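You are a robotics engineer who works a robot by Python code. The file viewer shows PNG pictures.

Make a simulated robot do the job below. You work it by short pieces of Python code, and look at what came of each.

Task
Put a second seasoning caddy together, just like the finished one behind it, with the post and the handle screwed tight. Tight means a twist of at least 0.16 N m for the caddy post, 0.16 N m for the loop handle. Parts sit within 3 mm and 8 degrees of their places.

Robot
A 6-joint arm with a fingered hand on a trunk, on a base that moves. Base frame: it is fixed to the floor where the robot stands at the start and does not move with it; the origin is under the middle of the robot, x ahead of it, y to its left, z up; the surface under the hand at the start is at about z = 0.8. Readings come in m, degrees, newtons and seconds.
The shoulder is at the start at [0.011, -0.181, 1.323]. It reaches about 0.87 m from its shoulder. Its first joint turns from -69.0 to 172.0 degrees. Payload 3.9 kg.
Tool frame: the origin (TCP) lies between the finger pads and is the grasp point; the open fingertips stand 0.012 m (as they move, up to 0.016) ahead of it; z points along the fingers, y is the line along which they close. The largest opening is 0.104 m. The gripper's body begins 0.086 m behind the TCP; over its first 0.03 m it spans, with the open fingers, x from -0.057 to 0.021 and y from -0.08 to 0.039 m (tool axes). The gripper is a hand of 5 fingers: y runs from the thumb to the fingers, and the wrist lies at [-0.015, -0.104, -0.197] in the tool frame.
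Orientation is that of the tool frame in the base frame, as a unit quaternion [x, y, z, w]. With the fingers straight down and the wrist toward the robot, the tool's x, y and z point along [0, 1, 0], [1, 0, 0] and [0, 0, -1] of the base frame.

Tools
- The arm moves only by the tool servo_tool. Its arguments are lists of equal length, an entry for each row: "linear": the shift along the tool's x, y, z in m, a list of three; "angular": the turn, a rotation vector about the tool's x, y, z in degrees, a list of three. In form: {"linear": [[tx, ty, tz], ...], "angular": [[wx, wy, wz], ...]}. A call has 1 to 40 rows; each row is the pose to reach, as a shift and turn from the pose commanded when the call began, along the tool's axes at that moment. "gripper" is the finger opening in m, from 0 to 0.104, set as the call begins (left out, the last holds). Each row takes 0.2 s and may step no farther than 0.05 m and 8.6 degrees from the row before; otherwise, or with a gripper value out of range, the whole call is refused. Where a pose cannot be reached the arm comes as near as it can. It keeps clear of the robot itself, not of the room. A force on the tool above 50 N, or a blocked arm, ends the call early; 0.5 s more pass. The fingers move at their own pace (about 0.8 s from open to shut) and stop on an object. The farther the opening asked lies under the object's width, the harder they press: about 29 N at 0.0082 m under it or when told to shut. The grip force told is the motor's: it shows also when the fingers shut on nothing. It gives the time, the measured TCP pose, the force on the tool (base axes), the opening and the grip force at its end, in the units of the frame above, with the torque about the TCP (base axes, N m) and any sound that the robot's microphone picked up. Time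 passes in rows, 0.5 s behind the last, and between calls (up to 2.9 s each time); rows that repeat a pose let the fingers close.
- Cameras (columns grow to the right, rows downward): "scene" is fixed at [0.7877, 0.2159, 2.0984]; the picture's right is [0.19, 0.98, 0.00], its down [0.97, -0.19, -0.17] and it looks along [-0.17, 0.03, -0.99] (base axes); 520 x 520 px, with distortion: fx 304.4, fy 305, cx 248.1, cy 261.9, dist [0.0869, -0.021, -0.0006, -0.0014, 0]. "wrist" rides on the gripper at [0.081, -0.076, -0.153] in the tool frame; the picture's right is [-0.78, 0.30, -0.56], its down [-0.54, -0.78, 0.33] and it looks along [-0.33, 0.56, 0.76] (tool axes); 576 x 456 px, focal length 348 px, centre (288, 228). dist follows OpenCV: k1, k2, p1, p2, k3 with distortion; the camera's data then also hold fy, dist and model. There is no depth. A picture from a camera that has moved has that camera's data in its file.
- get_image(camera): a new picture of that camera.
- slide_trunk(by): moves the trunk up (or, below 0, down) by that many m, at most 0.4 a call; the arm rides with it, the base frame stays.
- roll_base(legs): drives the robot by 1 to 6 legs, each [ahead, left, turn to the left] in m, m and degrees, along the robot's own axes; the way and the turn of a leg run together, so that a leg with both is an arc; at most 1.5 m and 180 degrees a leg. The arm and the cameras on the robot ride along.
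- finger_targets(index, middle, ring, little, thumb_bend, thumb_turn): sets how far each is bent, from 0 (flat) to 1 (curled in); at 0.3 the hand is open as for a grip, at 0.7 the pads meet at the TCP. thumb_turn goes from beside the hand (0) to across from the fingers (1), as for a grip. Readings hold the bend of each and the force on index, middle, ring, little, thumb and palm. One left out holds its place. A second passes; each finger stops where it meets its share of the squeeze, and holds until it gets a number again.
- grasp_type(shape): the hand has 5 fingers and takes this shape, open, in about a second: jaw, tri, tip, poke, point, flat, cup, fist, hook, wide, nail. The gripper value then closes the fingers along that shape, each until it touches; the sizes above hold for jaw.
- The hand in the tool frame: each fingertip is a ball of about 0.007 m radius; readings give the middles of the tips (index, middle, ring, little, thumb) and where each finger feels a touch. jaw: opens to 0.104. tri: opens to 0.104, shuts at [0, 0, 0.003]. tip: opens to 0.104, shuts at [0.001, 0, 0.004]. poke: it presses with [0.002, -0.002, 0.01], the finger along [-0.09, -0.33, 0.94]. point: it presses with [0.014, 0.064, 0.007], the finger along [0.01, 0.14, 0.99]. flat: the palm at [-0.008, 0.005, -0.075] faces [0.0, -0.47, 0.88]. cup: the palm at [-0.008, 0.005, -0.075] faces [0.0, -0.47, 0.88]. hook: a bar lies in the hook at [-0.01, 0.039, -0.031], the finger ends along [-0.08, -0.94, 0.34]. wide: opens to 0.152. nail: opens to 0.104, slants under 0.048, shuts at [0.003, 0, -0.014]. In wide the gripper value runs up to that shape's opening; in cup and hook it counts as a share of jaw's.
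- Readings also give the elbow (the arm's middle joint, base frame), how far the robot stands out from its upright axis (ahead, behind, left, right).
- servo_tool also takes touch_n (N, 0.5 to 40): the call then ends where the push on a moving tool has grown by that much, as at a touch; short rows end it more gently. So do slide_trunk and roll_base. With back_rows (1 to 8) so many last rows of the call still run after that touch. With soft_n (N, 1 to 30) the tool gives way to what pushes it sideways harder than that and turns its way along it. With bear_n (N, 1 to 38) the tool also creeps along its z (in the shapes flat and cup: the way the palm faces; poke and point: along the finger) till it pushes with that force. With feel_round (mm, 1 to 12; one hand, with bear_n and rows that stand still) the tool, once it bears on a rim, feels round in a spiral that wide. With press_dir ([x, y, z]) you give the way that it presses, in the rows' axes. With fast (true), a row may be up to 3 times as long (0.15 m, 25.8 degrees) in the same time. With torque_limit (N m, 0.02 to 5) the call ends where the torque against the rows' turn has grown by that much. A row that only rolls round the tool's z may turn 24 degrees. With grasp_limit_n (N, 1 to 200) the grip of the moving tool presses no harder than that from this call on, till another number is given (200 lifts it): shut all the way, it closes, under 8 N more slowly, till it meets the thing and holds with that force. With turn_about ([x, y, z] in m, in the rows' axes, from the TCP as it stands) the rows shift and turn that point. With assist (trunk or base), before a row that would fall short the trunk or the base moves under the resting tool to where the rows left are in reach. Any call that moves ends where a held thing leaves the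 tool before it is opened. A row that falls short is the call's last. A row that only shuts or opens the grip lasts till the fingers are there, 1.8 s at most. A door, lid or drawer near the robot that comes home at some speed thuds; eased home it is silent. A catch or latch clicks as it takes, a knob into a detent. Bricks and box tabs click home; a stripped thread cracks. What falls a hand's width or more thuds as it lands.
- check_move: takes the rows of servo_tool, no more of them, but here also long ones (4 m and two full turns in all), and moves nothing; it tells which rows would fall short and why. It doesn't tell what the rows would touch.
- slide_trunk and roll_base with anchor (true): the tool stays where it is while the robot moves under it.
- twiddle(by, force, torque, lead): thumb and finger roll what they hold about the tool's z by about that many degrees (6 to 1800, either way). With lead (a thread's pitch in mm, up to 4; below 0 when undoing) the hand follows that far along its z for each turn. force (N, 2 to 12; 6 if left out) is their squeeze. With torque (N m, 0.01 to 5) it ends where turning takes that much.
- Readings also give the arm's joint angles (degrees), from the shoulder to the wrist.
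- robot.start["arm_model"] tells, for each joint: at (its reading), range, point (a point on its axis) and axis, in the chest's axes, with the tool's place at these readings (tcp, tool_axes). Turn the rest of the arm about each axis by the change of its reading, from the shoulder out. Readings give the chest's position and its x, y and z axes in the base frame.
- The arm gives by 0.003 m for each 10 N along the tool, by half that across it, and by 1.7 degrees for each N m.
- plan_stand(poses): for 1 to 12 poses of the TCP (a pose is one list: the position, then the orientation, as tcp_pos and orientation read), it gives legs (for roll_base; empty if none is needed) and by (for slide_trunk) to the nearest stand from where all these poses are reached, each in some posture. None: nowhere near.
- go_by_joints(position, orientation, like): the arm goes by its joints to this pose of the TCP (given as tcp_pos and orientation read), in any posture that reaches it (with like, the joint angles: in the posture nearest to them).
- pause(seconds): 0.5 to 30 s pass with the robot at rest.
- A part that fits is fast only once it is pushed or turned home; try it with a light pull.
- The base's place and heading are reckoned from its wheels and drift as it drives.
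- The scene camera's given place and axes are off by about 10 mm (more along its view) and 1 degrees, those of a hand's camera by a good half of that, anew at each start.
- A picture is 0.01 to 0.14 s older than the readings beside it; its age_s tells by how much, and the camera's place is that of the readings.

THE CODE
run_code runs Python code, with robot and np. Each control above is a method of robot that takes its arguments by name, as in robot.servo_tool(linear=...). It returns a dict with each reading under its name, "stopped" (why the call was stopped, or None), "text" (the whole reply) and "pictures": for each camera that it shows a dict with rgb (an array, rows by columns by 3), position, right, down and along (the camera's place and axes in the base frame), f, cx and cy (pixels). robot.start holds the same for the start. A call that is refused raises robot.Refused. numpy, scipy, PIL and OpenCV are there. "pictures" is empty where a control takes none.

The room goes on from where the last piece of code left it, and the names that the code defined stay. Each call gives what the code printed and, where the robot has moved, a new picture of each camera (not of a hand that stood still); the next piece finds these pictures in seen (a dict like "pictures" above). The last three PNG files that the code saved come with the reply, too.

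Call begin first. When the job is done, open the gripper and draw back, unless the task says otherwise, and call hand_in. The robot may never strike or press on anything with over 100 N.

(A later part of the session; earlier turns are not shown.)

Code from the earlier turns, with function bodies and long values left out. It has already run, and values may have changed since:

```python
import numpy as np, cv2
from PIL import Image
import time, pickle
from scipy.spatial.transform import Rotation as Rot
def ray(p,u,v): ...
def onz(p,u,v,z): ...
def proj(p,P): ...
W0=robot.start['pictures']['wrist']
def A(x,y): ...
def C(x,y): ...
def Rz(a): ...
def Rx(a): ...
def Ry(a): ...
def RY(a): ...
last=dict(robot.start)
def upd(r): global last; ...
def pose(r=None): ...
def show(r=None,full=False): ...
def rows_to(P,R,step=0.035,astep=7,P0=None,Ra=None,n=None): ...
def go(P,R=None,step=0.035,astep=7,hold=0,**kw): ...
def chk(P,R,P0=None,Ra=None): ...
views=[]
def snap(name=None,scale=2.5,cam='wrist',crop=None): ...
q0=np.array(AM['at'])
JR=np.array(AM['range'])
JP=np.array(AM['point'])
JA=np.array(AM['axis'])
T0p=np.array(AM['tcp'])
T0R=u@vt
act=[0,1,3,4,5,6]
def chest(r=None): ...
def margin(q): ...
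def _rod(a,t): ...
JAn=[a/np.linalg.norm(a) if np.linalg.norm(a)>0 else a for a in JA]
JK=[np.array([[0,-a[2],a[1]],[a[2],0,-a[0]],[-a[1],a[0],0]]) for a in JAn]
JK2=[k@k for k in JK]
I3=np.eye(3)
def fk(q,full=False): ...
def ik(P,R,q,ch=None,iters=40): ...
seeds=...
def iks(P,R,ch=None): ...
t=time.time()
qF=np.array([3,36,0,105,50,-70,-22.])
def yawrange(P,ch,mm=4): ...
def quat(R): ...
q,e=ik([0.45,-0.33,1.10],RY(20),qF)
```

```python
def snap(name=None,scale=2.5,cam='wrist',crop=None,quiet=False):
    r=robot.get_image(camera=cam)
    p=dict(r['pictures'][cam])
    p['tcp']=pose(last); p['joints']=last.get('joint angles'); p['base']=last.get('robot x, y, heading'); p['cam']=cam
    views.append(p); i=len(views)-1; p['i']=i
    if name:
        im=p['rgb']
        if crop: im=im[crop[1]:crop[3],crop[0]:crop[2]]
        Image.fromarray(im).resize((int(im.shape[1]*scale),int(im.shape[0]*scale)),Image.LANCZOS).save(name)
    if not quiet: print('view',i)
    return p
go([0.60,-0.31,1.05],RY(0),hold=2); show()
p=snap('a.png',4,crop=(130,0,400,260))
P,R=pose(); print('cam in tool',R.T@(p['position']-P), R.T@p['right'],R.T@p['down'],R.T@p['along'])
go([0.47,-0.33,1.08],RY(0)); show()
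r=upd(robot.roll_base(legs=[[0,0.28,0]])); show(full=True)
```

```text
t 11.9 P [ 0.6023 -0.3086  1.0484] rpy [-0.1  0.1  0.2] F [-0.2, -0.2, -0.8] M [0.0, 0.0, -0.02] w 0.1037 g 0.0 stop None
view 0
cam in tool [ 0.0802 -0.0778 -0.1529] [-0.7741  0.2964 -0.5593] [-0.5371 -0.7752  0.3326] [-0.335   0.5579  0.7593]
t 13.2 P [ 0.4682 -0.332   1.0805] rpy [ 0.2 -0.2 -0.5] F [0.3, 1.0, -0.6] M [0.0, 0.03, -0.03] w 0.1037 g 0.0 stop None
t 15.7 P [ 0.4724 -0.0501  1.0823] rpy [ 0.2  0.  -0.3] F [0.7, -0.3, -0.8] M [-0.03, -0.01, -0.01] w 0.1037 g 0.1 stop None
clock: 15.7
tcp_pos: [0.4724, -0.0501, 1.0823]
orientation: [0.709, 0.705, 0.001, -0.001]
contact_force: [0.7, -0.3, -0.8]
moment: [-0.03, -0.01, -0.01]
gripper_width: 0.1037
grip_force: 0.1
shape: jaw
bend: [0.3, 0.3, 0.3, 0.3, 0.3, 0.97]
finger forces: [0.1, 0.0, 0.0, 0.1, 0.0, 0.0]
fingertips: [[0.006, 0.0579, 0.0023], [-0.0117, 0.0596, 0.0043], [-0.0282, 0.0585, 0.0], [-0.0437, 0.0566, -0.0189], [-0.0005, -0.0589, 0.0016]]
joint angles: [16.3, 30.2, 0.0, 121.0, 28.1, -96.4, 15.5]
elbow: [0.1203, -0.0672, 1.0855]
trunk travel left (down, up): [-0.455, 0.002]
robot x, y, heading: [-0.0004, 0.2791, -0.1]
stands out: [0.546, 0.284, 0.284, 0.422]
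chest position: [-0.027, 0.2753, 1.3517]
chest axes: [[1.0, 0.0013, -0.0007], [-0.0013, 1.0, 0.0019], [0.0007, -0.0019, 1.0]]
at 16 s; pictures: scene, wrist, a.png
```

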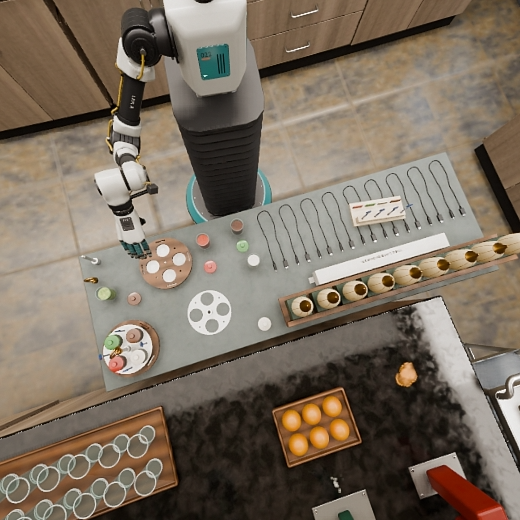

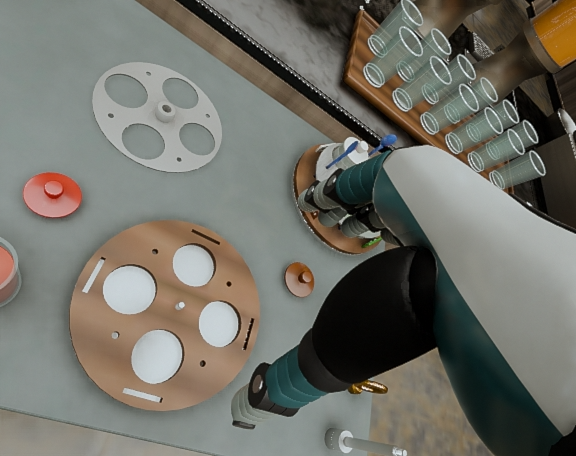

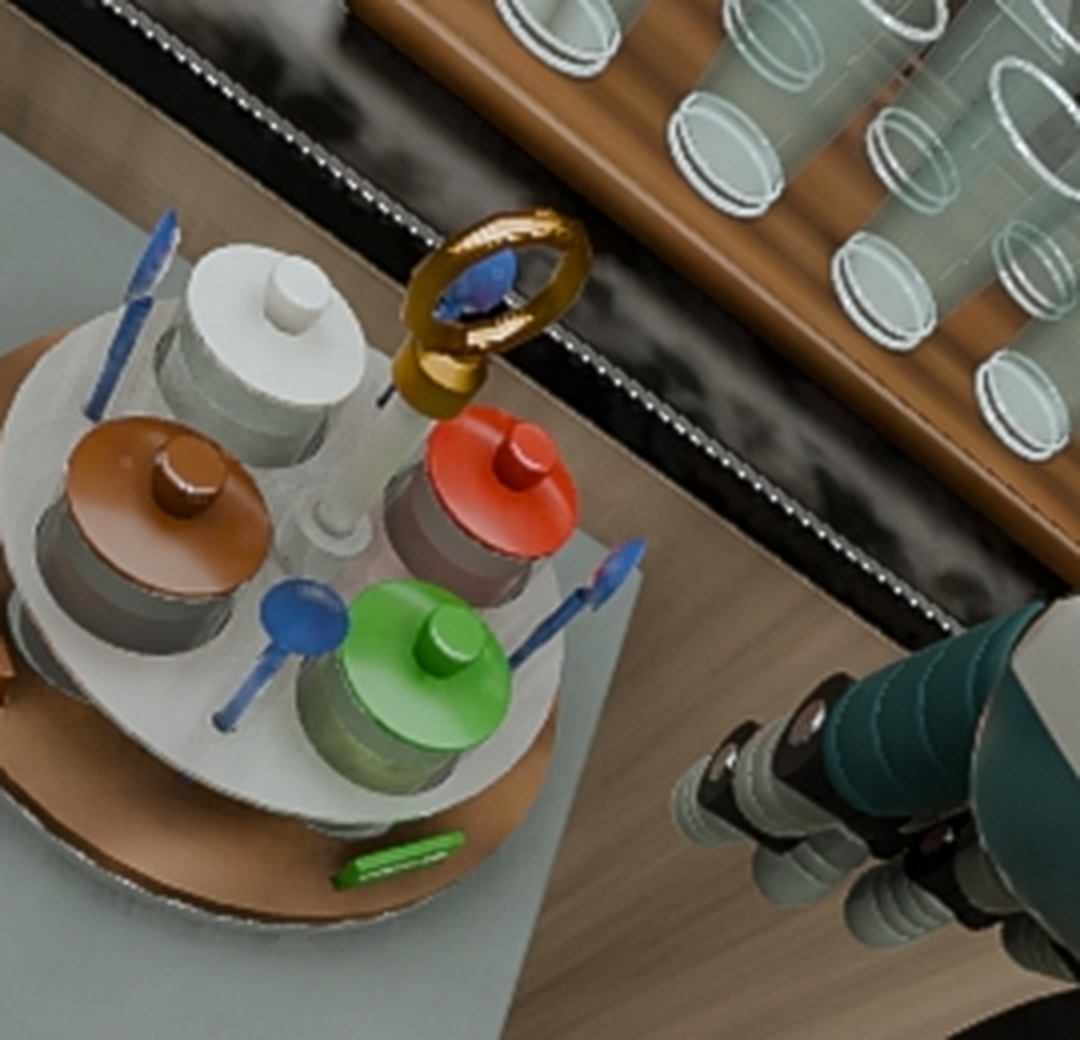

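```python
CT=np.array([0.081,-0.076,-0.153]); 
def camR(p): 
    M=np.array([p['right'],p['down'],p['along']]).T; u,s,vt=np.linalg.svd(M); return u@vt
CR=pose(robot.start)[1].T@camR(W0)
def view_pose(R,target,uv,dist):
    d=np.array([(uv[0]-288)/348.3,(uv[1]-228)/348.3,1]); d/=np.linalg.norm(d)
    c=np.array(target)-R@CR@d*dist
    return c-R@CT
def reach(P,R,q=None):
    q,e=ik(P,R,last['joint angles'] if q is None else q); return (margin(q) if e<1e-3 else -1),q
def pathok(P,R,mm=2):
    P0,Ra=pose(); q=np.array(last['joint angles']); w=Rot.from_matrix(Ra.T@R).as_rotvec()
    n=max(2,int(np.linalg.norm(P-P0)/0.04)+1,int(np.linalg.norm(w)/0.17)+1); m=99
    for i in range(1,n+1):
        q,e=ik(P0+(P-P0)*i/n,Ra@Rot.from_rotvec(w*i/n).as_matrix(),q)
        m=min(m,margin(q) if e<1e-3 else -1)
    return m
Bc=np.array([0.515,-0.055,0.815])
plan=[(RY(0),(170,190),0.33),(RY(35),(160,250),0.31),(RY(70),(160,260),0.31),(RY(35)@Rx(15),(170,170),0.30),(RY(-30),(150,260),0.31),(RY(-65),(160,270),0.32),(RY(-30)@Ry(-15),(150,290),0.32),(RY(0)@Rx(15),(180,150),0.30),(RY(10)@Ry(15),(150,200),0.30)]
for R,uv,d in plan:
    P=view_pose(R,Bc,uv,d); print(P,reach(P,R)[0])
```

```text
[ 0.4232 -0.1324  0.9461] 33.1767142991274
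[ 0.5156 -0.1246  0.9487] 38.8693872687127
[ 0.5536 -0.1039  0.9509] 21.38213004299257
[ 0.5157 -0.16    0.9326] 28.459338314400483
[ 0.4598 -0.092   0.9528] 34.49573863992637
[ 0.4595 -0.0485  0.9623] 20.70844093516976
[ 0.5024 -0.053   0.9742] 25.21669253611825
[ 0.4386 -0.1437  0.9265] 33.31199994899981
[ 0.4723 -0.1764  0.9016] 52.971007227476576
at 16 s; pictures: none, as the robot has not moved
```

```python
cal=[]
for R,uv,d in plan:
    P=view_pose(R,Bc,uv,d)
    while P[2]<0.945: d+=0.01; P=view_pose(R,Bc,uv,d)
    m=pathok(P,R)
    if m<2: print('skip',P,m); continue
    go(P,R,hold=3); upd(robot.pause(seconds=0.5)); show(); cal.append(snap(quiet=True))
def montage(ims,cols,name,scale=1):
    h,w=ims[0].shape[:2]; rows=-(-len(ims)//cols); M=np.zeros((rows*h,cols*w,3),np.uint8)
    for i,im in enumerate(ims): M[(i//cols)*h:(i//cols+1)*h,(i%cols)*w:(i%cols+1)*w]=im
    Image.fromarray(M).resize((int(M.shape[1]*scale),int(M.shape[0]*scale)),Image.LANCZOS).save(name)
montage([p['rgb'] for p in cal],3,'a.png',0.85)
for p in cal:
    P,R=p['tcp']; print(p['i'],R.T@(p['position']-P), Rot.from_matrix(CR.T@R.T@camR(p)).as_rotvec(degrees=True))
```

```text
t 18.1 P [ 0.4216 -0.1338  0.9482] rpy [ 0.2 -0.1 -0. ] F [0.3, -0.6, 0.9] M [0.0, -0.02, 0.01] w 0.1037 g 0.0 stop None
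t 21.3 P [ 0.5156 -0.1239  0.9451] rpy [ 0.2  0.2 35.1] F [0.0, 0.5, 0.8] M [-0.03, -0.03, -0.01] w 0.1037 g 0.1 stop None
t 24.2 P [ 0.5542 -0.1059  0.9516] rpy [-0.3 -0.2 70. ] F [0.1, 0.0, -0.4] M [-0.02, -0.01, -0.01] w 0.1037 g 0.0 stop None
t 26.5 P [ 0.5103 -0.1638  0.9529] rpy [-0.  15.2 34.9] F [0.0, -0.3, 0.3] M [-0.01, -0.02, -0.01] w 0.1037 g 0.1 stop None
t 30.4 P [ 0.459  -0.0913  0.9514] rpy [ -0.1  -0.1 -29.7] F [0.0, -0.7, 0.7] M [0.01, 0.04, -0.04] w 0.1037 g 0.2 stop None
t 32.7 P [ 0.4595 -0.0486  0.9629] rpy [  0.1  -0.  -65. ] F [-0.7, 0.1, 0.5] M [-0.05, 0.03, 0.0] w 0.1037 g 0.1 stop None
t 35.8 P [ 0.5031 -0.0523  0.9741] rpy [-15.2   0.1 -30.1] F [0.3, -0.3, 0.2] M [0.02, -0.02, 0.01] w 0.1037 g 0.1 stop None
t 38.1 P [ 0.4315 -0.1444  0.9449] rpy [-0.1 15.   0.2] F [-0.1, 0.6, -0.2] M [0.01, 0.0, 0.03] w 0.1037 g 0.0 stop None
t 40.1 P [ 0.4484 -0.1942  0.9529] rpy [15.1  0.1  9.6] F [-0.2, 0.2, -0.6] M [-0.02, 0.02, 0.0] w 0.1037 g 0.0 stop None
1 [ 0.0811 -0.0763 -0.151 ] [ 0.0287  0.0123 -0.1155]
2 [ 0.08   -0.077  -0.1537] [-0.0149  0.1331  0.1028]
3 [ 0.0816 -0.0769 -0.1527] [ 0.0402  0.1394 -0.0892]
4 [ 0.081  -0.0758 -0.153 ] [-0.0484  0.0134  0.0684]
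5 [ 0.0814 -0.0777 -0.1545] [0.1069 0.055  0.0913]
6 [ 0.0821 -0.0756 -0.1532] [-0.1844  0.0922  0.1639]
7 [ 0.0799 -0.0748 -0.1535] [-0.0876  0.1037 -0.0205]
8 [ 0.0798 -0.075  -0.1526] [ 0.0211 -0.045   0.0389]
9 [ 0.0798 -0.0803 -0.1513] [0.0557 0.0834 0.0099]
at 40 s; pictures: scene, wrist, a.png
```

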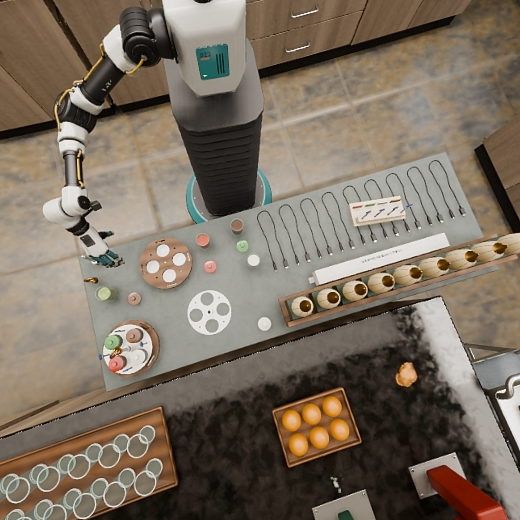

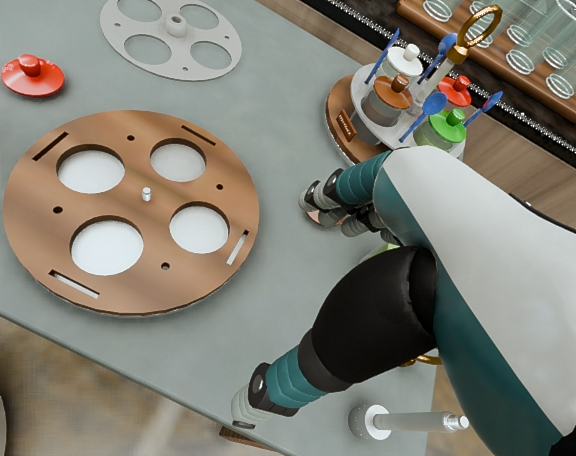

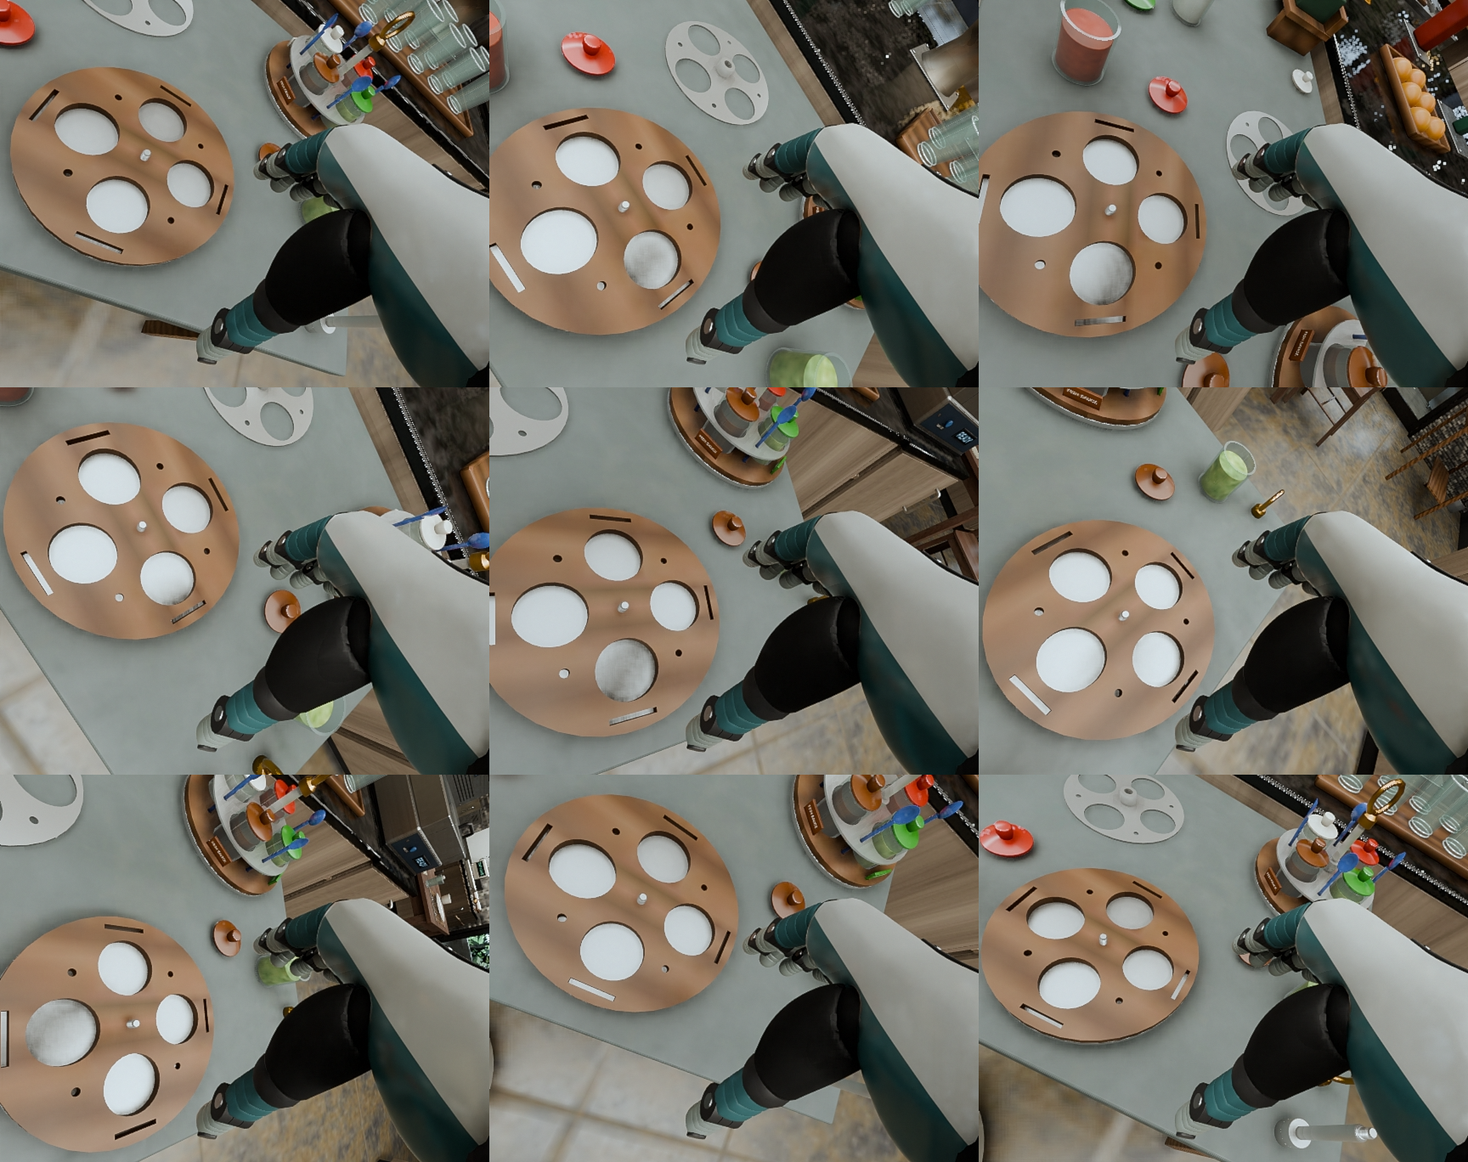

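```python
def ortho(p,c,half=0.13,res=0.0005,z=None):
    # top view: up = +x, left = +y
    n=int(2*half/res); a=(np.arange(n)-(n-1)/2)*res
    X,Y=np.meshgrid(c[0]-a,c[1]-a,indexing='ij')
    uv=proj(p,np.stack([X.ravel(),Y.ravel(),np.full(X.size,c[2] if z is None else z)],1)).reshape(n,n,2).astype(np.float32)
    return cv2.remap(p['rgb'],uv[...,0],uv[...,1],cv2.INTER_CUBIC)
montage([ortho(p,Bc) for p in (cal[1],cal[4],cal[5],cal[7])],2,'a.png',1)
```

```text
at 40 s; pictures: a.png
```

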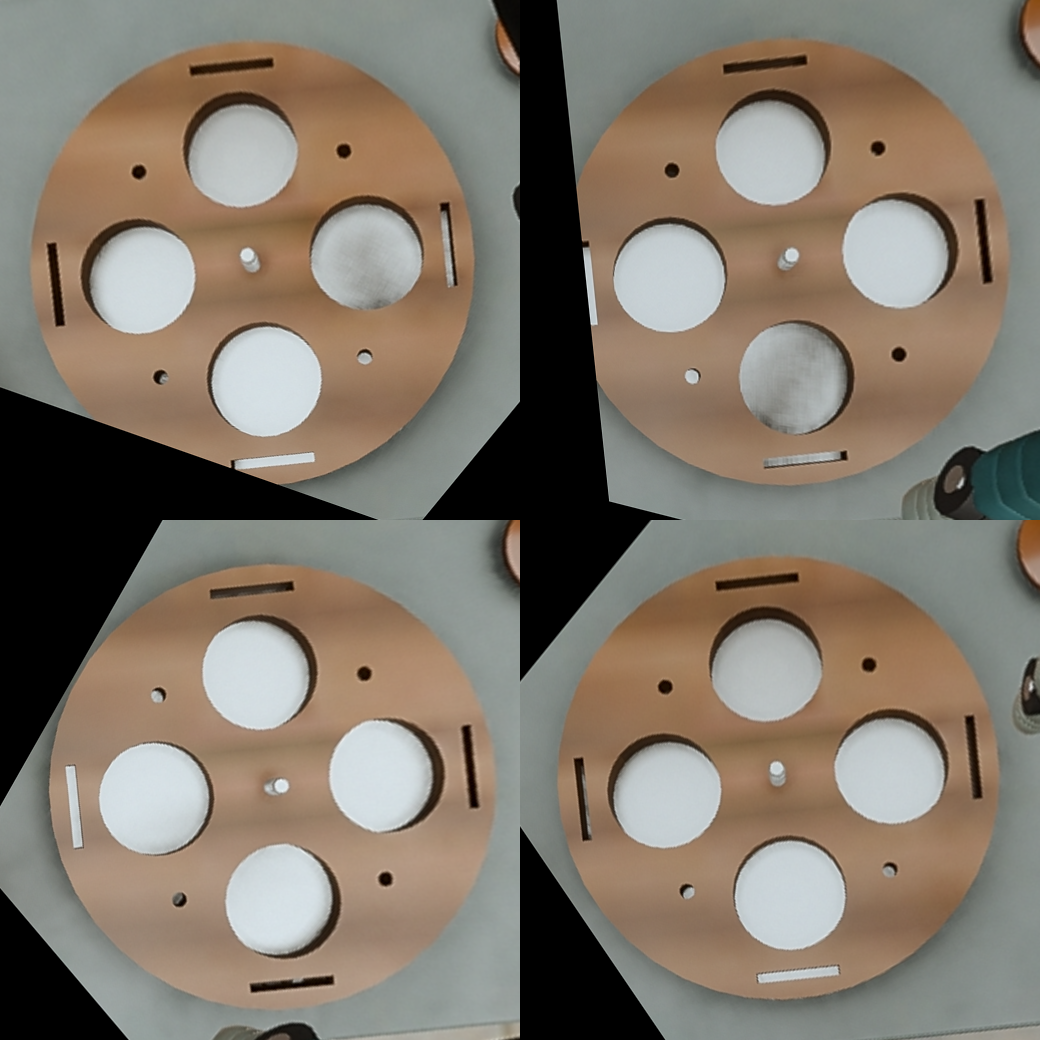

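```python
from scipy.optimize import least_squares
from scipy.ndimage import map_coordinates, gaussian_filter
G=np.array([0.111,0.058,0.0285,0.0728,0.0037,0.0995,0.021,0.0025])
def base_pts(G):
    # points on the top face's edges and normals pointing away from the wood
    P=[];N=[];K=[]
    def circ(c,r,n,sg,k):
        a=np.arange(n)*2*np.pi/n; d=np.stack([np.cos(a),np.sin(a),0*a],1); P.append(c+r*d);N.append(sg*d);K.append(np.full(n,k))
    circ(np.zeros(3),G[0],90,1,0)
    for k in range(4):
        R=Rz(90*k)
        circ(R@[G[1],0,0],G[2],40,-1,1); circ(Rz(45+90*k)@[G[3],0,0],G[4],10,-1,2)
        for s in (-1,1):
            t=np.linspace(-0.85,0.85,9)
            P.append(np.stack([np.full(9,G[5]+s*G[7]),t*G[6],0*t],1)@R.T);N.append(np.tile(R@[-s,0,0],(9,1)));K.append(np.full(9,3))
            t=np.array([-0.3,0.3])
            P.append(np.stack([G[5]+t*G[7],np.full(2,s*G[6]),0*t],1)@R.T);N.append(np.tile(R@[0,-s,0],(2,1)));K.append(np.full(2,4))
    return np.vstack(P),np.vstack(N),np.concatenate(K)
def pj(c,Rc,X,f=348.3,cx=287.5,cy=227.5):
    Y=(X-c)@Rc; return np.stack([cx+f*Y[:,0]/Y[:,2],cy+f*Y[:,1]/Y[:,2]],1)
def prof(img,uv,n,s):
    xs=uv[:,0,None]+n[:,0,None]*s; ys=uv[:,1,None]+n[:,1,None]*s
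    return np.stack([map_coordinates(img[...,c],[ys,xs],order=1,mode='nearest') for c in range(3)],-1)
def img_normals(c,Rc,X,N,T=None):
    uv=pj(c,Rc,X); T=np.cross([0,0,1.],N) if T is None else T
    t=pj(c,Rc,X+T*1e-4)-uv; nn=pj(c,Rc,X+N*1e-4)-uv
    n=np.stack([t[:,1],-t[:,0]],1); n/=np.linalg.norm(n,axis=1,keepdims=True)+1e-12; n*=np.sign((n*nn).sum(1))[:,None]
    return uv,n
def iswood(c): return (c[...,0]>105)&(c[...,0]-c[...,2]>40)&(c[...,0]-c[...,1]>20)&(c[...,1]-c[...,2]>12)
def wood_edges(p,c,Rc,X,N,w):
    img=p['rgb'].astype(float); uv,n=img_normals(c,Rc,X,N)
    s=np.arange(-w-1.5,w+1.51,0.25); pr=prof(img,uv,n,s)
    g=np.linalg.norm(pr[:,4:]-pr[:,:-4],axis=2); sg=s[2:-2]
    ok=np.zeros(len(X),bool); off=np.zeros(len(X))
    wd=iswood(pr)
    for i in range(len(X)):
        if not(3<uv[i,0]<572 and 3<uv[i,1]<452): continue
        gi=g[i]; cand=[j for j in range(1,len(gi)-1) if gi[j]>=gi[j-1] and gi[j]>gi[j+1] and gi[j]>28 and wd[i,max(0,j-5)]]
        if not cand: continue
        j=cand[0]; a,b=max(0,j-3),min(len(gi),j+4); ww=np.clip(gi[a:b]-0.5*gi[j],0,None)
        off[i]=(ww*sg[a:b]).sum()/ww.sum(); ok[i]=True
    return uv+n*off[:,None],n,ok
HE=np.zeros(6)  # shift (camera axes), turn (rad)
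def cam(p,he=None):
    he=HE if he is None else he
    Rc=camR(p); return np.array(p['position'])+Rc@he[:3], Rc@Rot.from_rotvec(he[3:]).as_matrix()
def place(X,b): return X@Rz(b[3]).T+b[:3]
B=np.array([0.515,-0.055,0.815,5.6])
def fit_view(p,c,Rc,B,ws=(10,6,3,2)):
    Xl,Nl,K=base_pts(G); X=place(Xl,B); N=Nl@Rz(B[3]).T
    for w in ws:
        e,n,ok=wood_edges(p,c,Rc,X,N,w)
        if w>4: ok&=K<2
        def res(x): return ((pj(c+x[:3],Rot.from_rotvec(x[3:]).as_matrix()@Rc,X[ok])-e[ok])*n[ok]).sum(1)
        s=least_squares(lambda x:np.r_[res(x),x[:3]/0.02,x[3:]/0.03],np.zeros(6),loss='cauchy',f_scale=0.5 if w<4 else 2,x_scale=0.01)
        c=c+s.x[:3]; Rc=Rot.from_rotvec(s.x[3:]).as_matrix()@Rc
    return c,Rc,e,n,ok,np.median(np.abs(res(s.x*0)))
obs=[]
for p in cal:
    c,Rc=cam(p); o=fit_view(p,c,Rc,B); obs.append(o); print(p['i'],o[0]-c,o[4].sum(),o[5])
```

```text
1 [-0.0003 -0.0035  0.0023] 337 0.24740035660409265
2 [ 0.0049 -0.0038  0.0024] 320 0.2724180799037408
3 [ 0.0078 -0.0051  0.0023] 281 0.29693630563750706
4 [ 0.0041 -0.0049  0.0035] 315 0.2661232560126309
5 [ 0.0036 -0.      0.0014] 282 0.29939472328582456
6 [0.0037 0.0037 0.0013] 292 0.3084431139886157
7 [0.0042 0.0033 0.0025] 294 0.2579736865455121
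8 [ 0.0014 -0.0022  0.0036] 313 0.29430333678912135
9 [ 0.0032 -0.005   0.0026] 343 0.22760348144444362
at 40 s; pictures: none, as the robot has not moved
```

```python
def bundle(cal,obs,usetcp=False,sp=0.0007,sr=0.1):
    nv=len(cal)
    def unpack(x): return x[:8],x[8:12],x[12:18],x[18:21],x[21:].reshape(nv,6)
    def nominal(p):
        if usetcp: P,R=p['tcp']; return P+R@CT,R@CR
        return np.array(p['position']),camR(p)
    noms=[nominal(p) for p in cal]
    def res(x):
        g,b,he,intr,dv=unpack(x); X=place(base_pts(g)[0],b); out=[]
        for (c,Rc),o,d in zip(noms,obs,dv):
            c=c+Rc@he[:3]+d[:3]; Rc=Rot.from_rotvec(d[3:]).as_matrix()@Rc@Rot.from_rotvec(he[3:]).as_matrix()
            ok=o[4]; r=((pj(c,Rc,X[ok],348.3+intr[0],287.5+intr[1],227.5+intr[2])-o[2][ok])*o[3][ok]).sum(1)/0.4
            out.append(np.sign(r)*np.sqrt(np.log1p(r*r)))
        out+=[dv[:,:3].ravel()/sp,dv[:,3:].ravel()/np.radians(sr),he[:3]/0.01,he[3:]/0.02,intr/np.array([0.05,0.05,0.05])]
        return np.concatenate(out)
    x0=np.r_[G,B,np.zeros(9),np.zeros(nv*6)]
    sc=np.r_[np.full(8,.001),.001,.001,.001,.5,np.full(6,.002),1,1,1,np.full(nv*6,.001)]
    s=least_squares(res,x0,x_scale=sc,max_nfev=60); C_=np.linalg.inv(s.jac.T@s.jac)
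    g,b,he,intr,dv=unpack(s.x)
    print('cost',s.cost,'G',g,'\nB',b,'\nHE',he[:3],np.degrees(he[3:]),intr,'\nsd',np.sqrt(np.diag(C_))[8:18]); print((np.c_[dv[:,:3]*1000,np.degrees(dv[:,3:])]).round(2))
    return g,b,he
r1=bundle(cal,obs); r2=bundle(cal,obs,True)
```

```text
cost 305.69952006868175 G [0.1075 0.0558 0.0277 0.0706 0.0035 0.0958 0.0202 0.0023] 
B [ 0.5082 -0.0553  0.8182  5.5232] 
HE [-0.0005  0.003   0.0041] [-0.3902 -0.5127  0.2738] [ 0.0089 -0.0095  0.0025] 
sd [0.0004 0.0004 0.0016 0.2057 0.0012 0.0007 0.0021 0.002  0.0013 0.0029]
[[-1.31 -0.77  0.35 -0.02 -0.02  0.02]
 [ 0.14  0.1   0.13  0.01 -0.01 -0.01]
 [ 0.25 -0.17  0.23 -0.03  0.04 -0.06]
 [-0.34  0.35  0.53 -0.    0.06 -0.01]
 [ 0.79 -0.53 -1.1   0.03  0.06 -0.08]
 [-0.3  -0.3  -1.   -0.02  0.06  0.04]
 [-0.21  0.62 -0.15  0.04 -0.01  0.03]
 [-0.38  0.62  0.62  0.06  0.04 -0.05]
 [ 1.36  0.08  0.4  -0.06 -0.21  0.03]]
cost 306.98201051811793 G [0.1075 0.0558 0.0277 0.0706 0.0035 0.0958 0.0202 0.0023] 
B [ 0.5081 -0.0548  0.822   6.2113] 
HE [0.0022 0.0032 0.0013] [-0.042  -0.6428 -0.2402] [ 0.0086 -0.0078  0.0075] 
sd [0.0004 0.0004 0.0017 0.2058 0.0012 0.0007 0.0021 0.002  0.0013 0.0029]
[[-0.64 -0.71 -1.4  -0.02  0.04  0.15]
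 [ 0.39 -0.3   1.01  0.04 -0.06 -0.08]
 [-0.04  0.32  0.14 -0.    0.02  0.04]
 [-0.17  0.73  0.44 -0.03  0.04 -0.02]
 [ 0.39  0.78  0.68  0.08 -0.03 -0.05]
 [ 0.54 -0.02 -0.77  0.03 -0.02 -0.12]
 [-0.22 -0.65  0.53 -0.09 -0.07  0.02]
 [ 0.36  0.    0.02  0.01  0.04 -0.02]
 [-0.58 -0.16 -0.65 -0.08 -0.04  0.1 ]]
at 40 s; pictures: none, as the robot has not moved
```

```python
G,B,HE=r1
CMD=[pose()[0].copy(),pose()[1].copy()]
ALPHA=0.0
def sync(a=1.0):
    P,R=pose(); CMD[0]=CMD[0]+a*(P-CMD[0]); CMD[1]=Rot.from_rotvec(a*Rot.from_matrix(R@CMD[1].T).as_rotvec()).as_matrix()@CMD[1]
def path(poses,step=0.035,astep=7,hold=0,alpha=None,**kw):
    P0,Ra=CMD; L=[];Aa=[]; Pp,Rp=P0,Ra
    for P,R in poses:
        P=np.array(P,float); R=Rp if R is None else R
        w=Rot.from_matrix(Rp.T@R).as_rotvec()
        n=max(1,int(np.ceil(np.linalg.norm(P-Pp)/step-1e-6)),int(np.ceil(np.degrees(np.linalg.norm(w))/astep-1e-6)))
        for i in range(1,n+1):
            L.append((Ra.T@(Pp+(P-Pp)*i/n-P0)).tolist()); Aa.append(Rot.from_matrix(Ra.T@Rp@Rot.from_rotvec(w*i/n).as_matrix()).as_rotvec(degrees=True).tolist())
        Pp,Rp=P,R
    L+=[L[-1]]*hold; Aa+=[Aa[-1]]*hold
    r=upd(robot.servo_tool(linear=L,angular=Aa,**kw))
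    CMD[0],CMD[1]=Pp.copy(),Rp.copy()
    Pm,Rm=pose(); dev=np.linalg.norm(Pm-Pp); adev=np.degrees(Rot.from_matrix(Rm@Rp.T).magnitude())
    if r['stopped'] or 'bear_n' in kw or 'soft_n' in kw or dev>0.005 or adev>1.5:
        print('  [sync] stopped:',r['stopped'],'dev %.4f %.1f'%(dev,adev)); sync(1)
    else: sync(ALPHA if alpha is None else alpha)
    return r
def go(P,R=None,**kw): return path([(P,R)],**kw)
def rel(d,**kw): return go(CMD[0]+np.array(d),**kw)
def snap(name=None,scale=2.5,cam='wrist',crop=None,quiet=True):
    r=robot.get_image(camera=cam)
    p=dict(r['pictures'][cam])
    p['tcp']=pose(last); p['cmd']=(CMD[0].copy(),CMD[1].copy()); p['joints']=last.get('joint angles'); p['base']=last.get('robot x, y, heading'); p['cam']=cam; p['tips']=np.array(last['fingertips'])
    views.append(p); i=len(views)-1; p['i']=i
    if name: save(p['rgb'],name,scale,crop)
    if not quiet: print('view',i)
    return p
def save(im,name,scale=2.5,crop=None):
    if crop: im=im[crop[1]:crop[3],crop[0]:crop[2]]
    Image.fromarray(np.ascontiguousarray(im)).resize((int(im.shape[1]*scale),int(im.shape[0]*scale)),Image.LANCZOS).save(name)
plan=[(RY(10)@Ry(28),(150,200),0.42),(RY(0),(170,120),0.50),(RY(0),(110,330),0.40),(RY(0)@Rx(25),(330,70),0.42),(RY(40)@Rx(-15),(130,330),0.30),(RY(75),(120,110),0.45),(RY(60)@Ry(-22),(150,280),0.30),(RY(0)@Ry(-25),(150,290),0.27),(RY(-45)@Rx(-18),(130,320),0.30),(RY(-80),(150,130),0.40),(RY(-50)@Rx(20),(200,120),0.36),(RY(-20)@Rx(30)@Ry(15),(150,200),0.36)]
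cal2=[]
for R,uv,d in plan:
    P=view_pose(R,Bc,uv,d)
    while P[2]<0.97: d+=0.01; P=view_pose(R,Bc,uv,d)
    m=pathok(P,R)
    if m<3 or P[1]<-0.25 and P[2]<1.0: print('skip',P,m); continue
    go(P,R,hold=3); upd(robot.pause(seconds=0.5)); p=snap(); cal2.append(p)
    print(P,((pose()[0]-P)*1000).round(1),((p['position']-P-R@CT)*1000).round(1),Rot.from_matrix(pose()[1]@R.T).as_rotvec(degrees=True).round(2))
obs2=[]
for p in cal2:
    c,Rc=cam(p); o=fit_view(p,c,Rc,B); obs2.append(o); print(p['i'],o[0]-c,o[4].sum(),o[5])
```

```text
skip [ 0.4255 -0.2584  0.9748] 39.615504541449596
skip [ 0.2748 -0.1796  1.0469] -1
[ 0.5302 -0.104   1.0561] [ 0.7 -2.8 -1.9] [-2.1 -4.1 -0.3] [ 0.32 -0.16  0.49]
skip [ 0.2814 -0.0661  0.9833] -1
[ 0.5264 -0.1007  0.9751] [-1.4 -1.9  0.3] [-3.2 -2.1 -1. ] [-0.14 -0.2   0.2 ]
skip [ 0.6286 -0.2779  1.0176] -1
[ 0.4967 -0.0663  0.9738] [-2.9 -0.9  1.3] [-4.1 -2.9 -0.2] [ 0.2  -0.12  0.3 ]
[ 0.503  -0.0318  0.9726] [-1.9 -0.9 -0.1] [-3.5 -2.2  1.6] [0.19 0.07 0.32]
[ 0.4574 -0.063   0.971 ] [-1.6 -1.6  0.3] [-3.  -0.3  0.2] [ 0.18 -0.31  0.08]
skip [0.363  0.0809 0.9817] -1
skip [ 0.3708 -0.0244  0.9787] 0.16300385410237084
[ 0.4622 -0.1708  0.9798] [-0.8 -2.   0.1] [-3.2 -2.8 -0.1] [-0.07 -0.15  0.34]
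10 [ 0.0006  0.0006 -0.0018] 262 0.1520108770227819
11 [ 0.0001 -0.0002 -0.0003] 276 0.12402065666650629
12 [-0.0008 -0.0002  0.0001] 328 0.13120776365365802
13 [ 0.0006  0.     -0.0008] 320 0.12944356031513032
14 [ 0.0004 -0.001  -0.0009] 263 0.12308850809986668
15 [0.0007 0.0003 0.    ] 299 0.1272048180749674
at 56 s; pictures: scene, wrist
```

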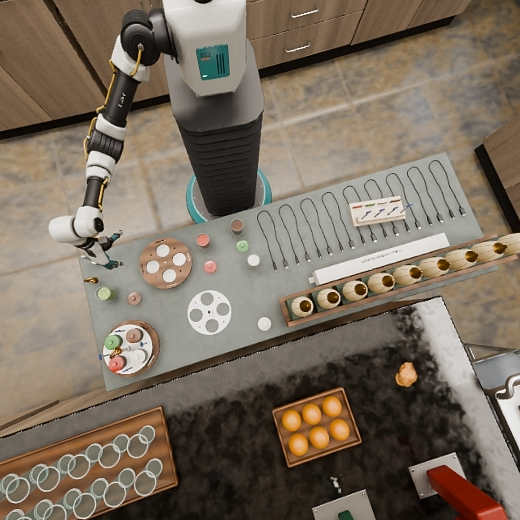

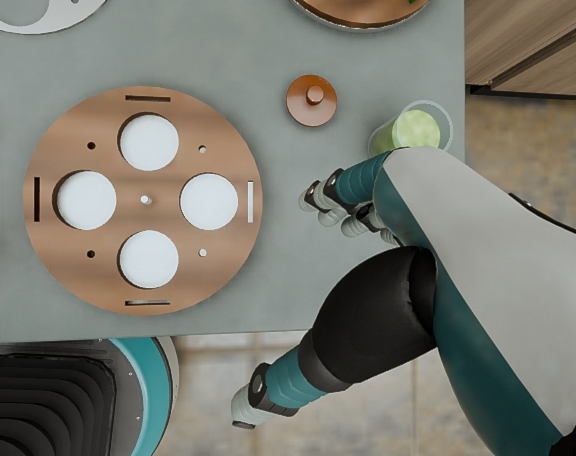

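```python
allc=cal+cal2
CT0=np.mean([p['tcp'][1].T@(p['position']-p['tcp'][0]) for p in allc],0)
CR0=Rot.from_matrix([p['tcp'][1].T@camR(p) for p in allc]).mean().as_matrix()
print(CT0,CR0)
CT0=np.array([0.081,-0.0763,-0.1528])
def toolest(p):
    P1,R1=p['tcp']; R2=camR(p)@CR0.T; R=Rot.from_matrix([R1,R2]).mean().as_matrix()
    return (P1+np.array(p['position'])-R@CT0)/2,R
def nominal(p):
    P,R=toolest(p); return P+R@CT0,R@CR0
def cam(p,he=None):
    he=HE if he is None else he
    c,Rc=nominal(p); return c+Rc@he[:3], Rc@Rot.from_rotvec(he[3:]).as_matrix()
def bundle(cal,obs,sp=0.0005,sr=0.07,si=0.05):
    nv=len(cal)
    def unpack(x): return x[:8],x[8:12],x[12:18],x[18:21],x[21:].reshape(nv,6)
    noms=[nominal(p) for p in cal]
    def res(x):
        g,b,he,intr,dv=unpack(x); X=place(base_pts(g)[0],b); out=[]
        for (c,Rc),o,d in zip(noms,obs,dv):
            c=c+Rc@he[:3]+d[:3]; Rc=Rot.from_rotvec(d[3:]).as_matrix()@Rc@Rot.from_rotvec(he[3:]).as_matrix()
            ok=o[4]; r=((pj(c,Rc,X[ok],348.3+intr[0],287.5+intr[1],227.5+intr[2])-o[2][ok])*o[3][ok]).sum(1)/0.3
            out.append(np.sign(r)*np.sqrt(np.log1p(r*r)))
        out+=[dv[:,:3].ravel()/sp,dv[:,3:].ravel()/np.radians(sr),he[:3]/0.01,he[3:]/0.02,intr/si]
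        return np.concatenate(out)
    x0=np.r_[G,B,HE,np.zeros(3),np.zeros(nv*6)]
    sc=np.r_[np.full(8,.001),.001,.001,.001,.5,np.full(6,.002),1,1,1,np.full(nv*6,.001)]
    s=least_squares(res,x0,x_scale=sc,max_nfev=60); C_=np.linalg.inv(s.jac.T@s.jac)
    g,b,he,intr,dv=unpack(s.x)
    print('cost',s.cost,'G',g,'\nB',b,'\nHE',he[:3],np.degrees(he[3:]),intr,'\nsd',np.sqrt(np.diag(C_))[8:21]); print('rms',np.sqrt(((np.c_[dv[:,:3]*1000,np.degrees(dv[:,3:])])**2).mean(0)))
    return g,b,he
obsall=[fit_view(p,*cam(p),B) for p in allc]
r3=bundle(allc,obsall); r4=bundle(allc,obsall,si=5)
```

```text
[ 0.0808 -0.0769 -0.1529] [[-0.776  -0.5348 -0.3344]
 [ 0.2958 -0.7768  0.5559]
 [-0.5571  0.3324  0.761 ]]
cost 748.3939517491741 G [0.108  0.0561 0.0278 0.0709 0.0035 0.0962 0.0203 0.0023] 
B [ 0.5081 -0.0547  0.8192  5.8434] 
HE [0.0004 0.0031 0.002 ] [-0.2019 -0.5964  0.0266] [ 0.0183 -0.0199 -0.0014] 
sd [0.0002 0.0002 0.0006 0.0832 0.0005 0.0003 0.0008 0.0009 0.0006 0.0011 0.0485 0.0477 0.0463]
rms [0.4273 0.3118 0.371  0.0335 0.0434 0.045 ]
cost 746.6261454015056 G [0.108  0.056  0.0278 0.0708 0.0035 0.0962 0.0203 0.0023] 
B [ 0.5081 -0.0547  0.8192  5.8471] 
HE [0.0004 0.0032 0.0018] [-0.1808 -0.6023  0.0285] [ 0.4592 -0.0134 -0.1021] 
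sd [0.0002 0.0002 0.0006 0.0837 0.0005 0.0003 0.0009 0.001  0.001  0.0011 0.383  0.3046 0.1691]
rms [0.4273 0.3187 0.3674 0.0322 0.0427 0.0445]
at 56 s; pictures: none, as the robot has not moved
```

```python
G,B,HE=r3
CTc=CT0+CR0@HE[:3]; CRc=CR0@Rot.from_rotvec(HE[3:]).as_matrix(); print(CTc,CRc)
CT,CR=CTc,CRc
ALPHA=0.25
for p,o in zip(allc,obsall): pass
def camv(p): return p['camfit'] if 'camfit' in p else cam(p)
def PJ(p,X): return pj(*camv(p),np.atleast_2d(np.array(X,float)))
def RAY(p,u,v):
    c,Rc=camv(p); d=Rc@np.array([(u-287.5)/348.3,(v-227.5)/348.3,1]); return c,d/np.linalg.norm(d)
def ONZ(p,u,v,z):
    c,d=RAY(p,u,v); return c+d*(z-c[2])/d[2]
def tri(obs):
    A_=np.zeros((3,3));b=np.zeros(3)
    for p,(u,v) in obs:
        c,d=RAY(p,u,v); M=I3-np.outer(d,d); A_+=M; b+=M@c
    X=np.linalg.solve(A_,b); return X,[np.round(PJ(p,X)[0]-uv,1).tolist() for p,uv in obs]
def plane_img(p,o,ax,ay,wx,wy,res):
    # picture resampled on the plane through o with right axis ax and up axis ay
    nx=int(round(wx/res));ny=int(round(wy/res)); a=(np.arange(nx)-(nx-1)/2)*res; b=-(np.arange(ny)-(ny-1)/2)*res
    X=np.array(o)+a[None,:,None]*np.array(ax)+b[:,None,None]*np.array(ay)
    uv=PJ(p,X.reshape(-1,3)).reshape(ny,nx,2).astype(np.float32)
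    im=cv2.remap(p['rgb'],uv[...,0],uv[...,1],cv2.INTER_CUBIC)
    def to(Y):
        c,_=camv(p); Y=np.atleast_2d(Y); n=np.cross(ax,ay); d=Y-c; Z=c+d*(((np.array(o)-c)@n)/(d@n))[:,None]-o
        return np.stack([Z@np.array(ax)/res+(nx-1)/2,-(Z@np.array(ay))/res+(ny-1)/2],1)
    return np.ascontiguousarray(im),to
def drawc(im,to,curves,col=(255,0,255)):
    for cv in curves:
        cc=col
        if isinstance(cv,tuple): cv,cc=cv
        cv2.polylines(im,[(to(cv)*16).round().astype(np.int32)],False,cc,1,cv2.LINE_AA,4)
def ticks(im,res,step=0.01,lab=None):
    h,w=im.shape[:2]
    for k in range(-40,41):
        x=int(round((w-1)/2+k*step/res)); y=int(round((h-1)/2-k*step/res))
        if 0<=x<w: cv2.line(im,(x,h-1),(x,h-(14 if k==0 else 7)),(255,255,0),1)
        if 0<=y<h:
            cv2.line(im,(0,y),(14 if k==0 else 7,y),(255,255,0),1)
            if lab is not None: cv2.putText(im,'%d'%round((lab+k*step)*1000),(9,y+4),0,0.35,(255,255,0),1)
def zoom(p,X,size=0.08,px=480,curves=(),size_y=None):
    # upright view facing the camera
    c,_=camv(p); d=np.array(X)-c; d/=np.linalg.norm(d); ax=np.cross(d,[0,0,1.]); ax/=np.linalg.norm(ax); ay=np.cross(ax,d)
    im,to=plane_img(p,np.array(X,float),ax,ay,size,size_y or size,size/px); drawc(im,to,curves); ticks(im,size/px); return im
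def side(p,X,wx=0.06,wy=0.16,res=0.0002,curves=()):
    c,_=camv(p); d=np.array(X)-c; ax=np.cross(d,[0,0,1.]); ax/=np.linalg.norm(ax)
    im,to=plane_img(p,np.array(X,float),ax,np.array([0,0,1.]),wx,wy,res); drawc(im,to,curves); ticks(im,res,lab=X[2]); return im
def top(p,X,size=0.08,px=480,curves=()):
    im,to=plane_img(p,np.array(X,float),np.array([0,-1.,0]),np.array([1.,0,0]),size,size,size/px); drawc(im,to,curves); ticks(im,size/px); return im
def circle(c,r,n=48):
    a=np.linspace(0,2*np.pi,n); return np.array(c)+np.stack([r*np.cos(a),r*np.sin(a),0*a],1)
def look(R,target,uv,d,zmin=0.97,mm=3):
    P=view_pose(R,target,uv,d)
    while P[2]<zmin: d+=0.005; P=view_pose(R,target,uv,d)
    m=pathok(P,R)
    if m<mm: print('skip',P,m); return None
    go(P,R,hold=3); upd(robot.pause(seconds=0.5)); return snap()
sync(0.7)
post0=np.array([0.45,-0.338,0.86])
vp=[look(RY(-20)@Rx(30)@Ry(15),post0,(170,250),0.27,0.99), look(RY(-40),post0,(200,200),0.27,0.99), look(RY(-75),post0,(200,150),0.27,0.98), look(RY(-10),post0,(190,260),0.27,0.99)]
vp=[p for p in vp if p]
montage([p['rgb'] for p in vp],2,'a.png',1.2); print([p['i'] for p in vp])
```

```text
[ 0.0783 -0.0775 -0.1505] [[-0.7797 -0.5333 -0.3282]
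 [ 0.3012 -0.7789  0.5501]
 [-0.549   0.33    0.7679]]
skip [ 0.4456 -0.4263  0.9915] -1
skip [ 0.346  -0.3162  0.9902] -1
skip [ 0.4056 -0.3621  0.9927] -1
[16]
at 60 s; pictures: scene, wrist, a.png
```

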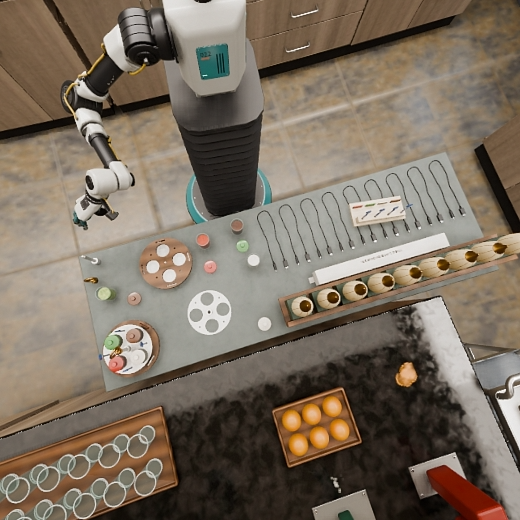

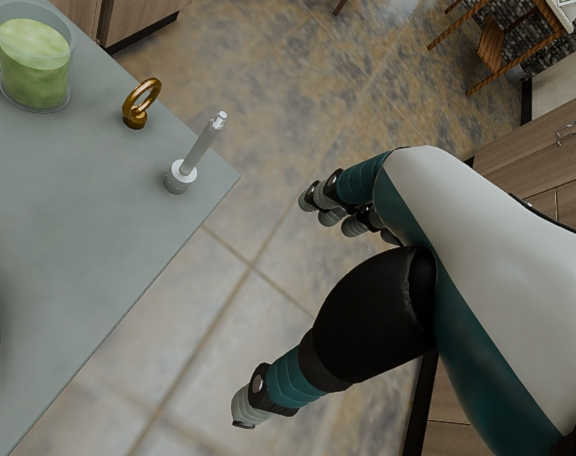

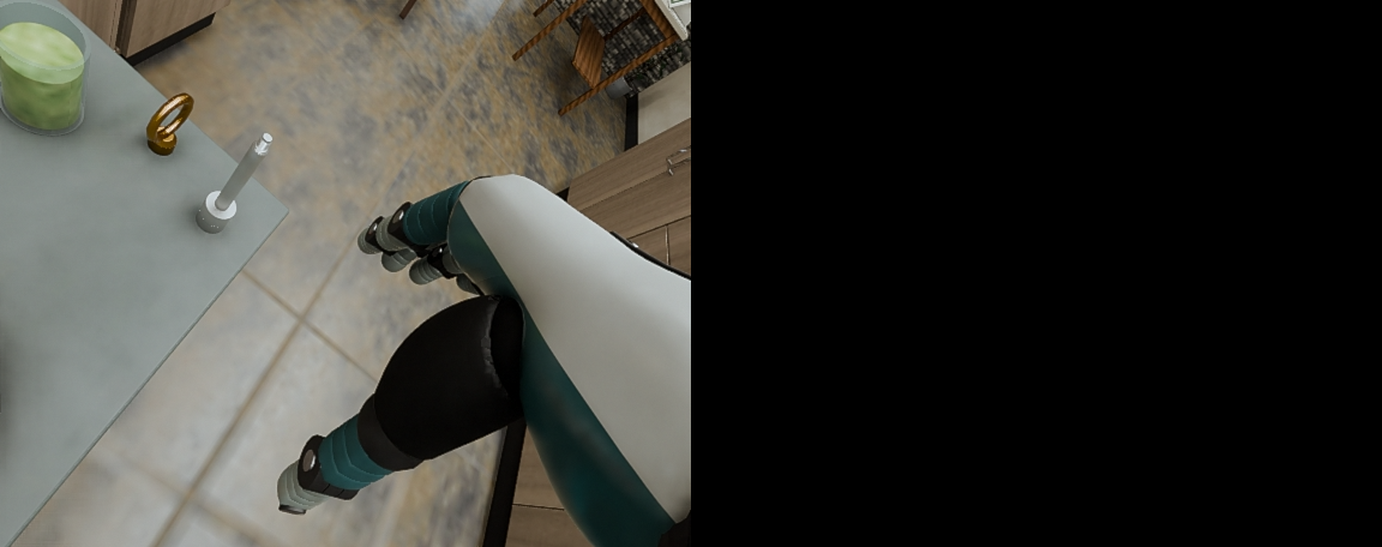

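```python
for p,o in zip(allc,obsall): p['camfit']=(o[0],o[1]) if False else cam(p)
X,e=tri([(views[16],(222.5,114.5)),(views[9],(464,422.5))]); print(X,e)
post=np.array([X[0],X[1],0.87])
H0=ONZ(views[16],134,122,0.803); print(H0)
montage([side(views[16],post,0.06,0.17,0.0002),side(views[9],post,0.06,0.17,0.0002),side(views[16],[H0[0],H0[1],0.87],0.06,0.17,0.0002),side(views[16],[*ONZ(views[16],36,85,0.8)[:2],0.87],0.06,0.17,0.0002)],4,'a.png')
print(ONZ(views[16],36,85,0.8))
```

```text
[ 0.4507 -0.3363  0.918 ] [[0.0, -0.0], [-0.0, 0.0]]
[ 0.5229 -0.3452  0.803 ]
[ 0.5961 -0.299   0.8   ]
at 60 s; pictures: a.png
```

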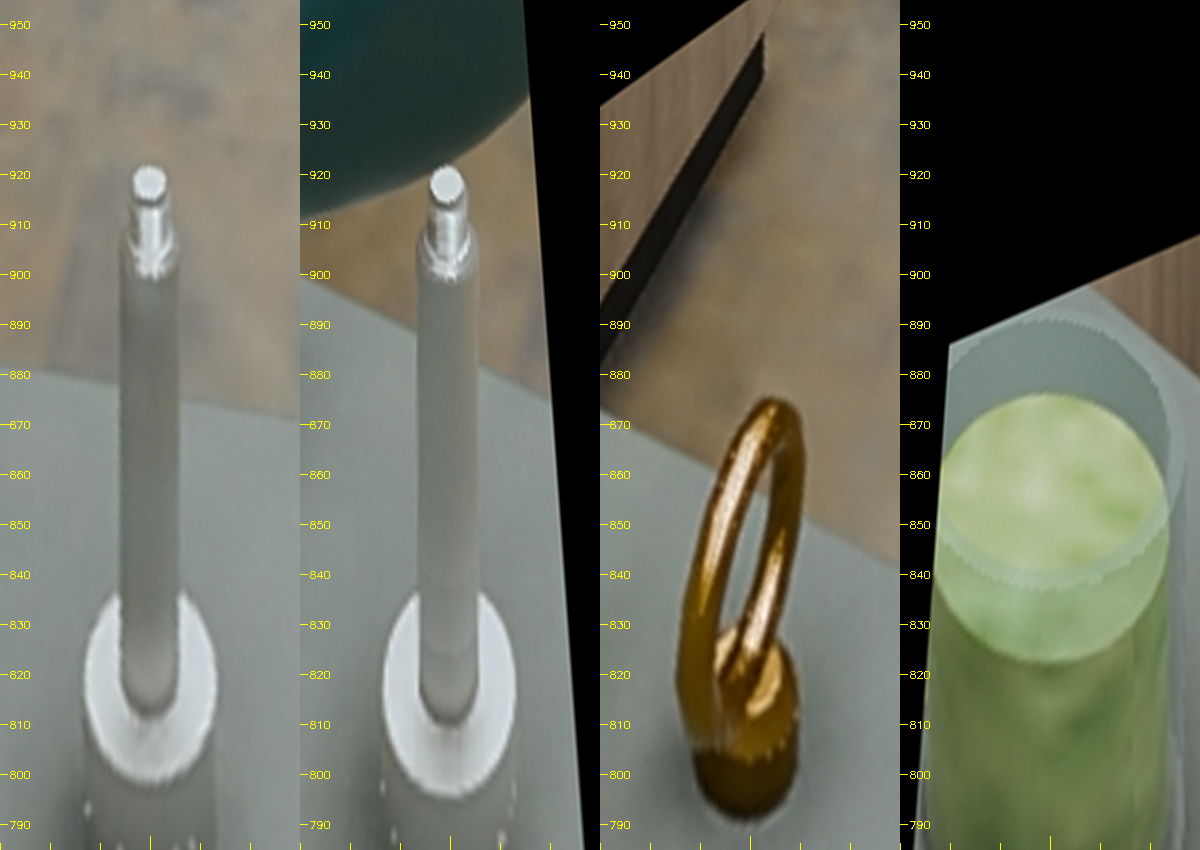

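```python
pc=np.array([0.4507,-0.3363,0])
def cyl(c,r,z0,z1): return [circle([c[0],c[1],z0],r),circle([c[0],c[1],z1],r)]
cv_=cyl(pc,0.013,0.80,0.819)+cyl(pc,0.006,0.819,0.905)
ims=[zoom(views[i],[pc[0],pc[1],0.812],0.06,400,cv_) for i in (16,9)]
# stud of the base
for i in (1,9,13): ims.append(side(views[i],[B[0],B[1],0.82],0.04,0.04,0.0001))
ims.append(zoom(views[9],[0.41,-0.07,0.81],0.06,400,[circle([B[0],B[1],z],G[0],200) for z in (0.8192,0.80)]))
montage(ims,3,'a.png')
```

```text
at 60 s; pictures: a.png
```

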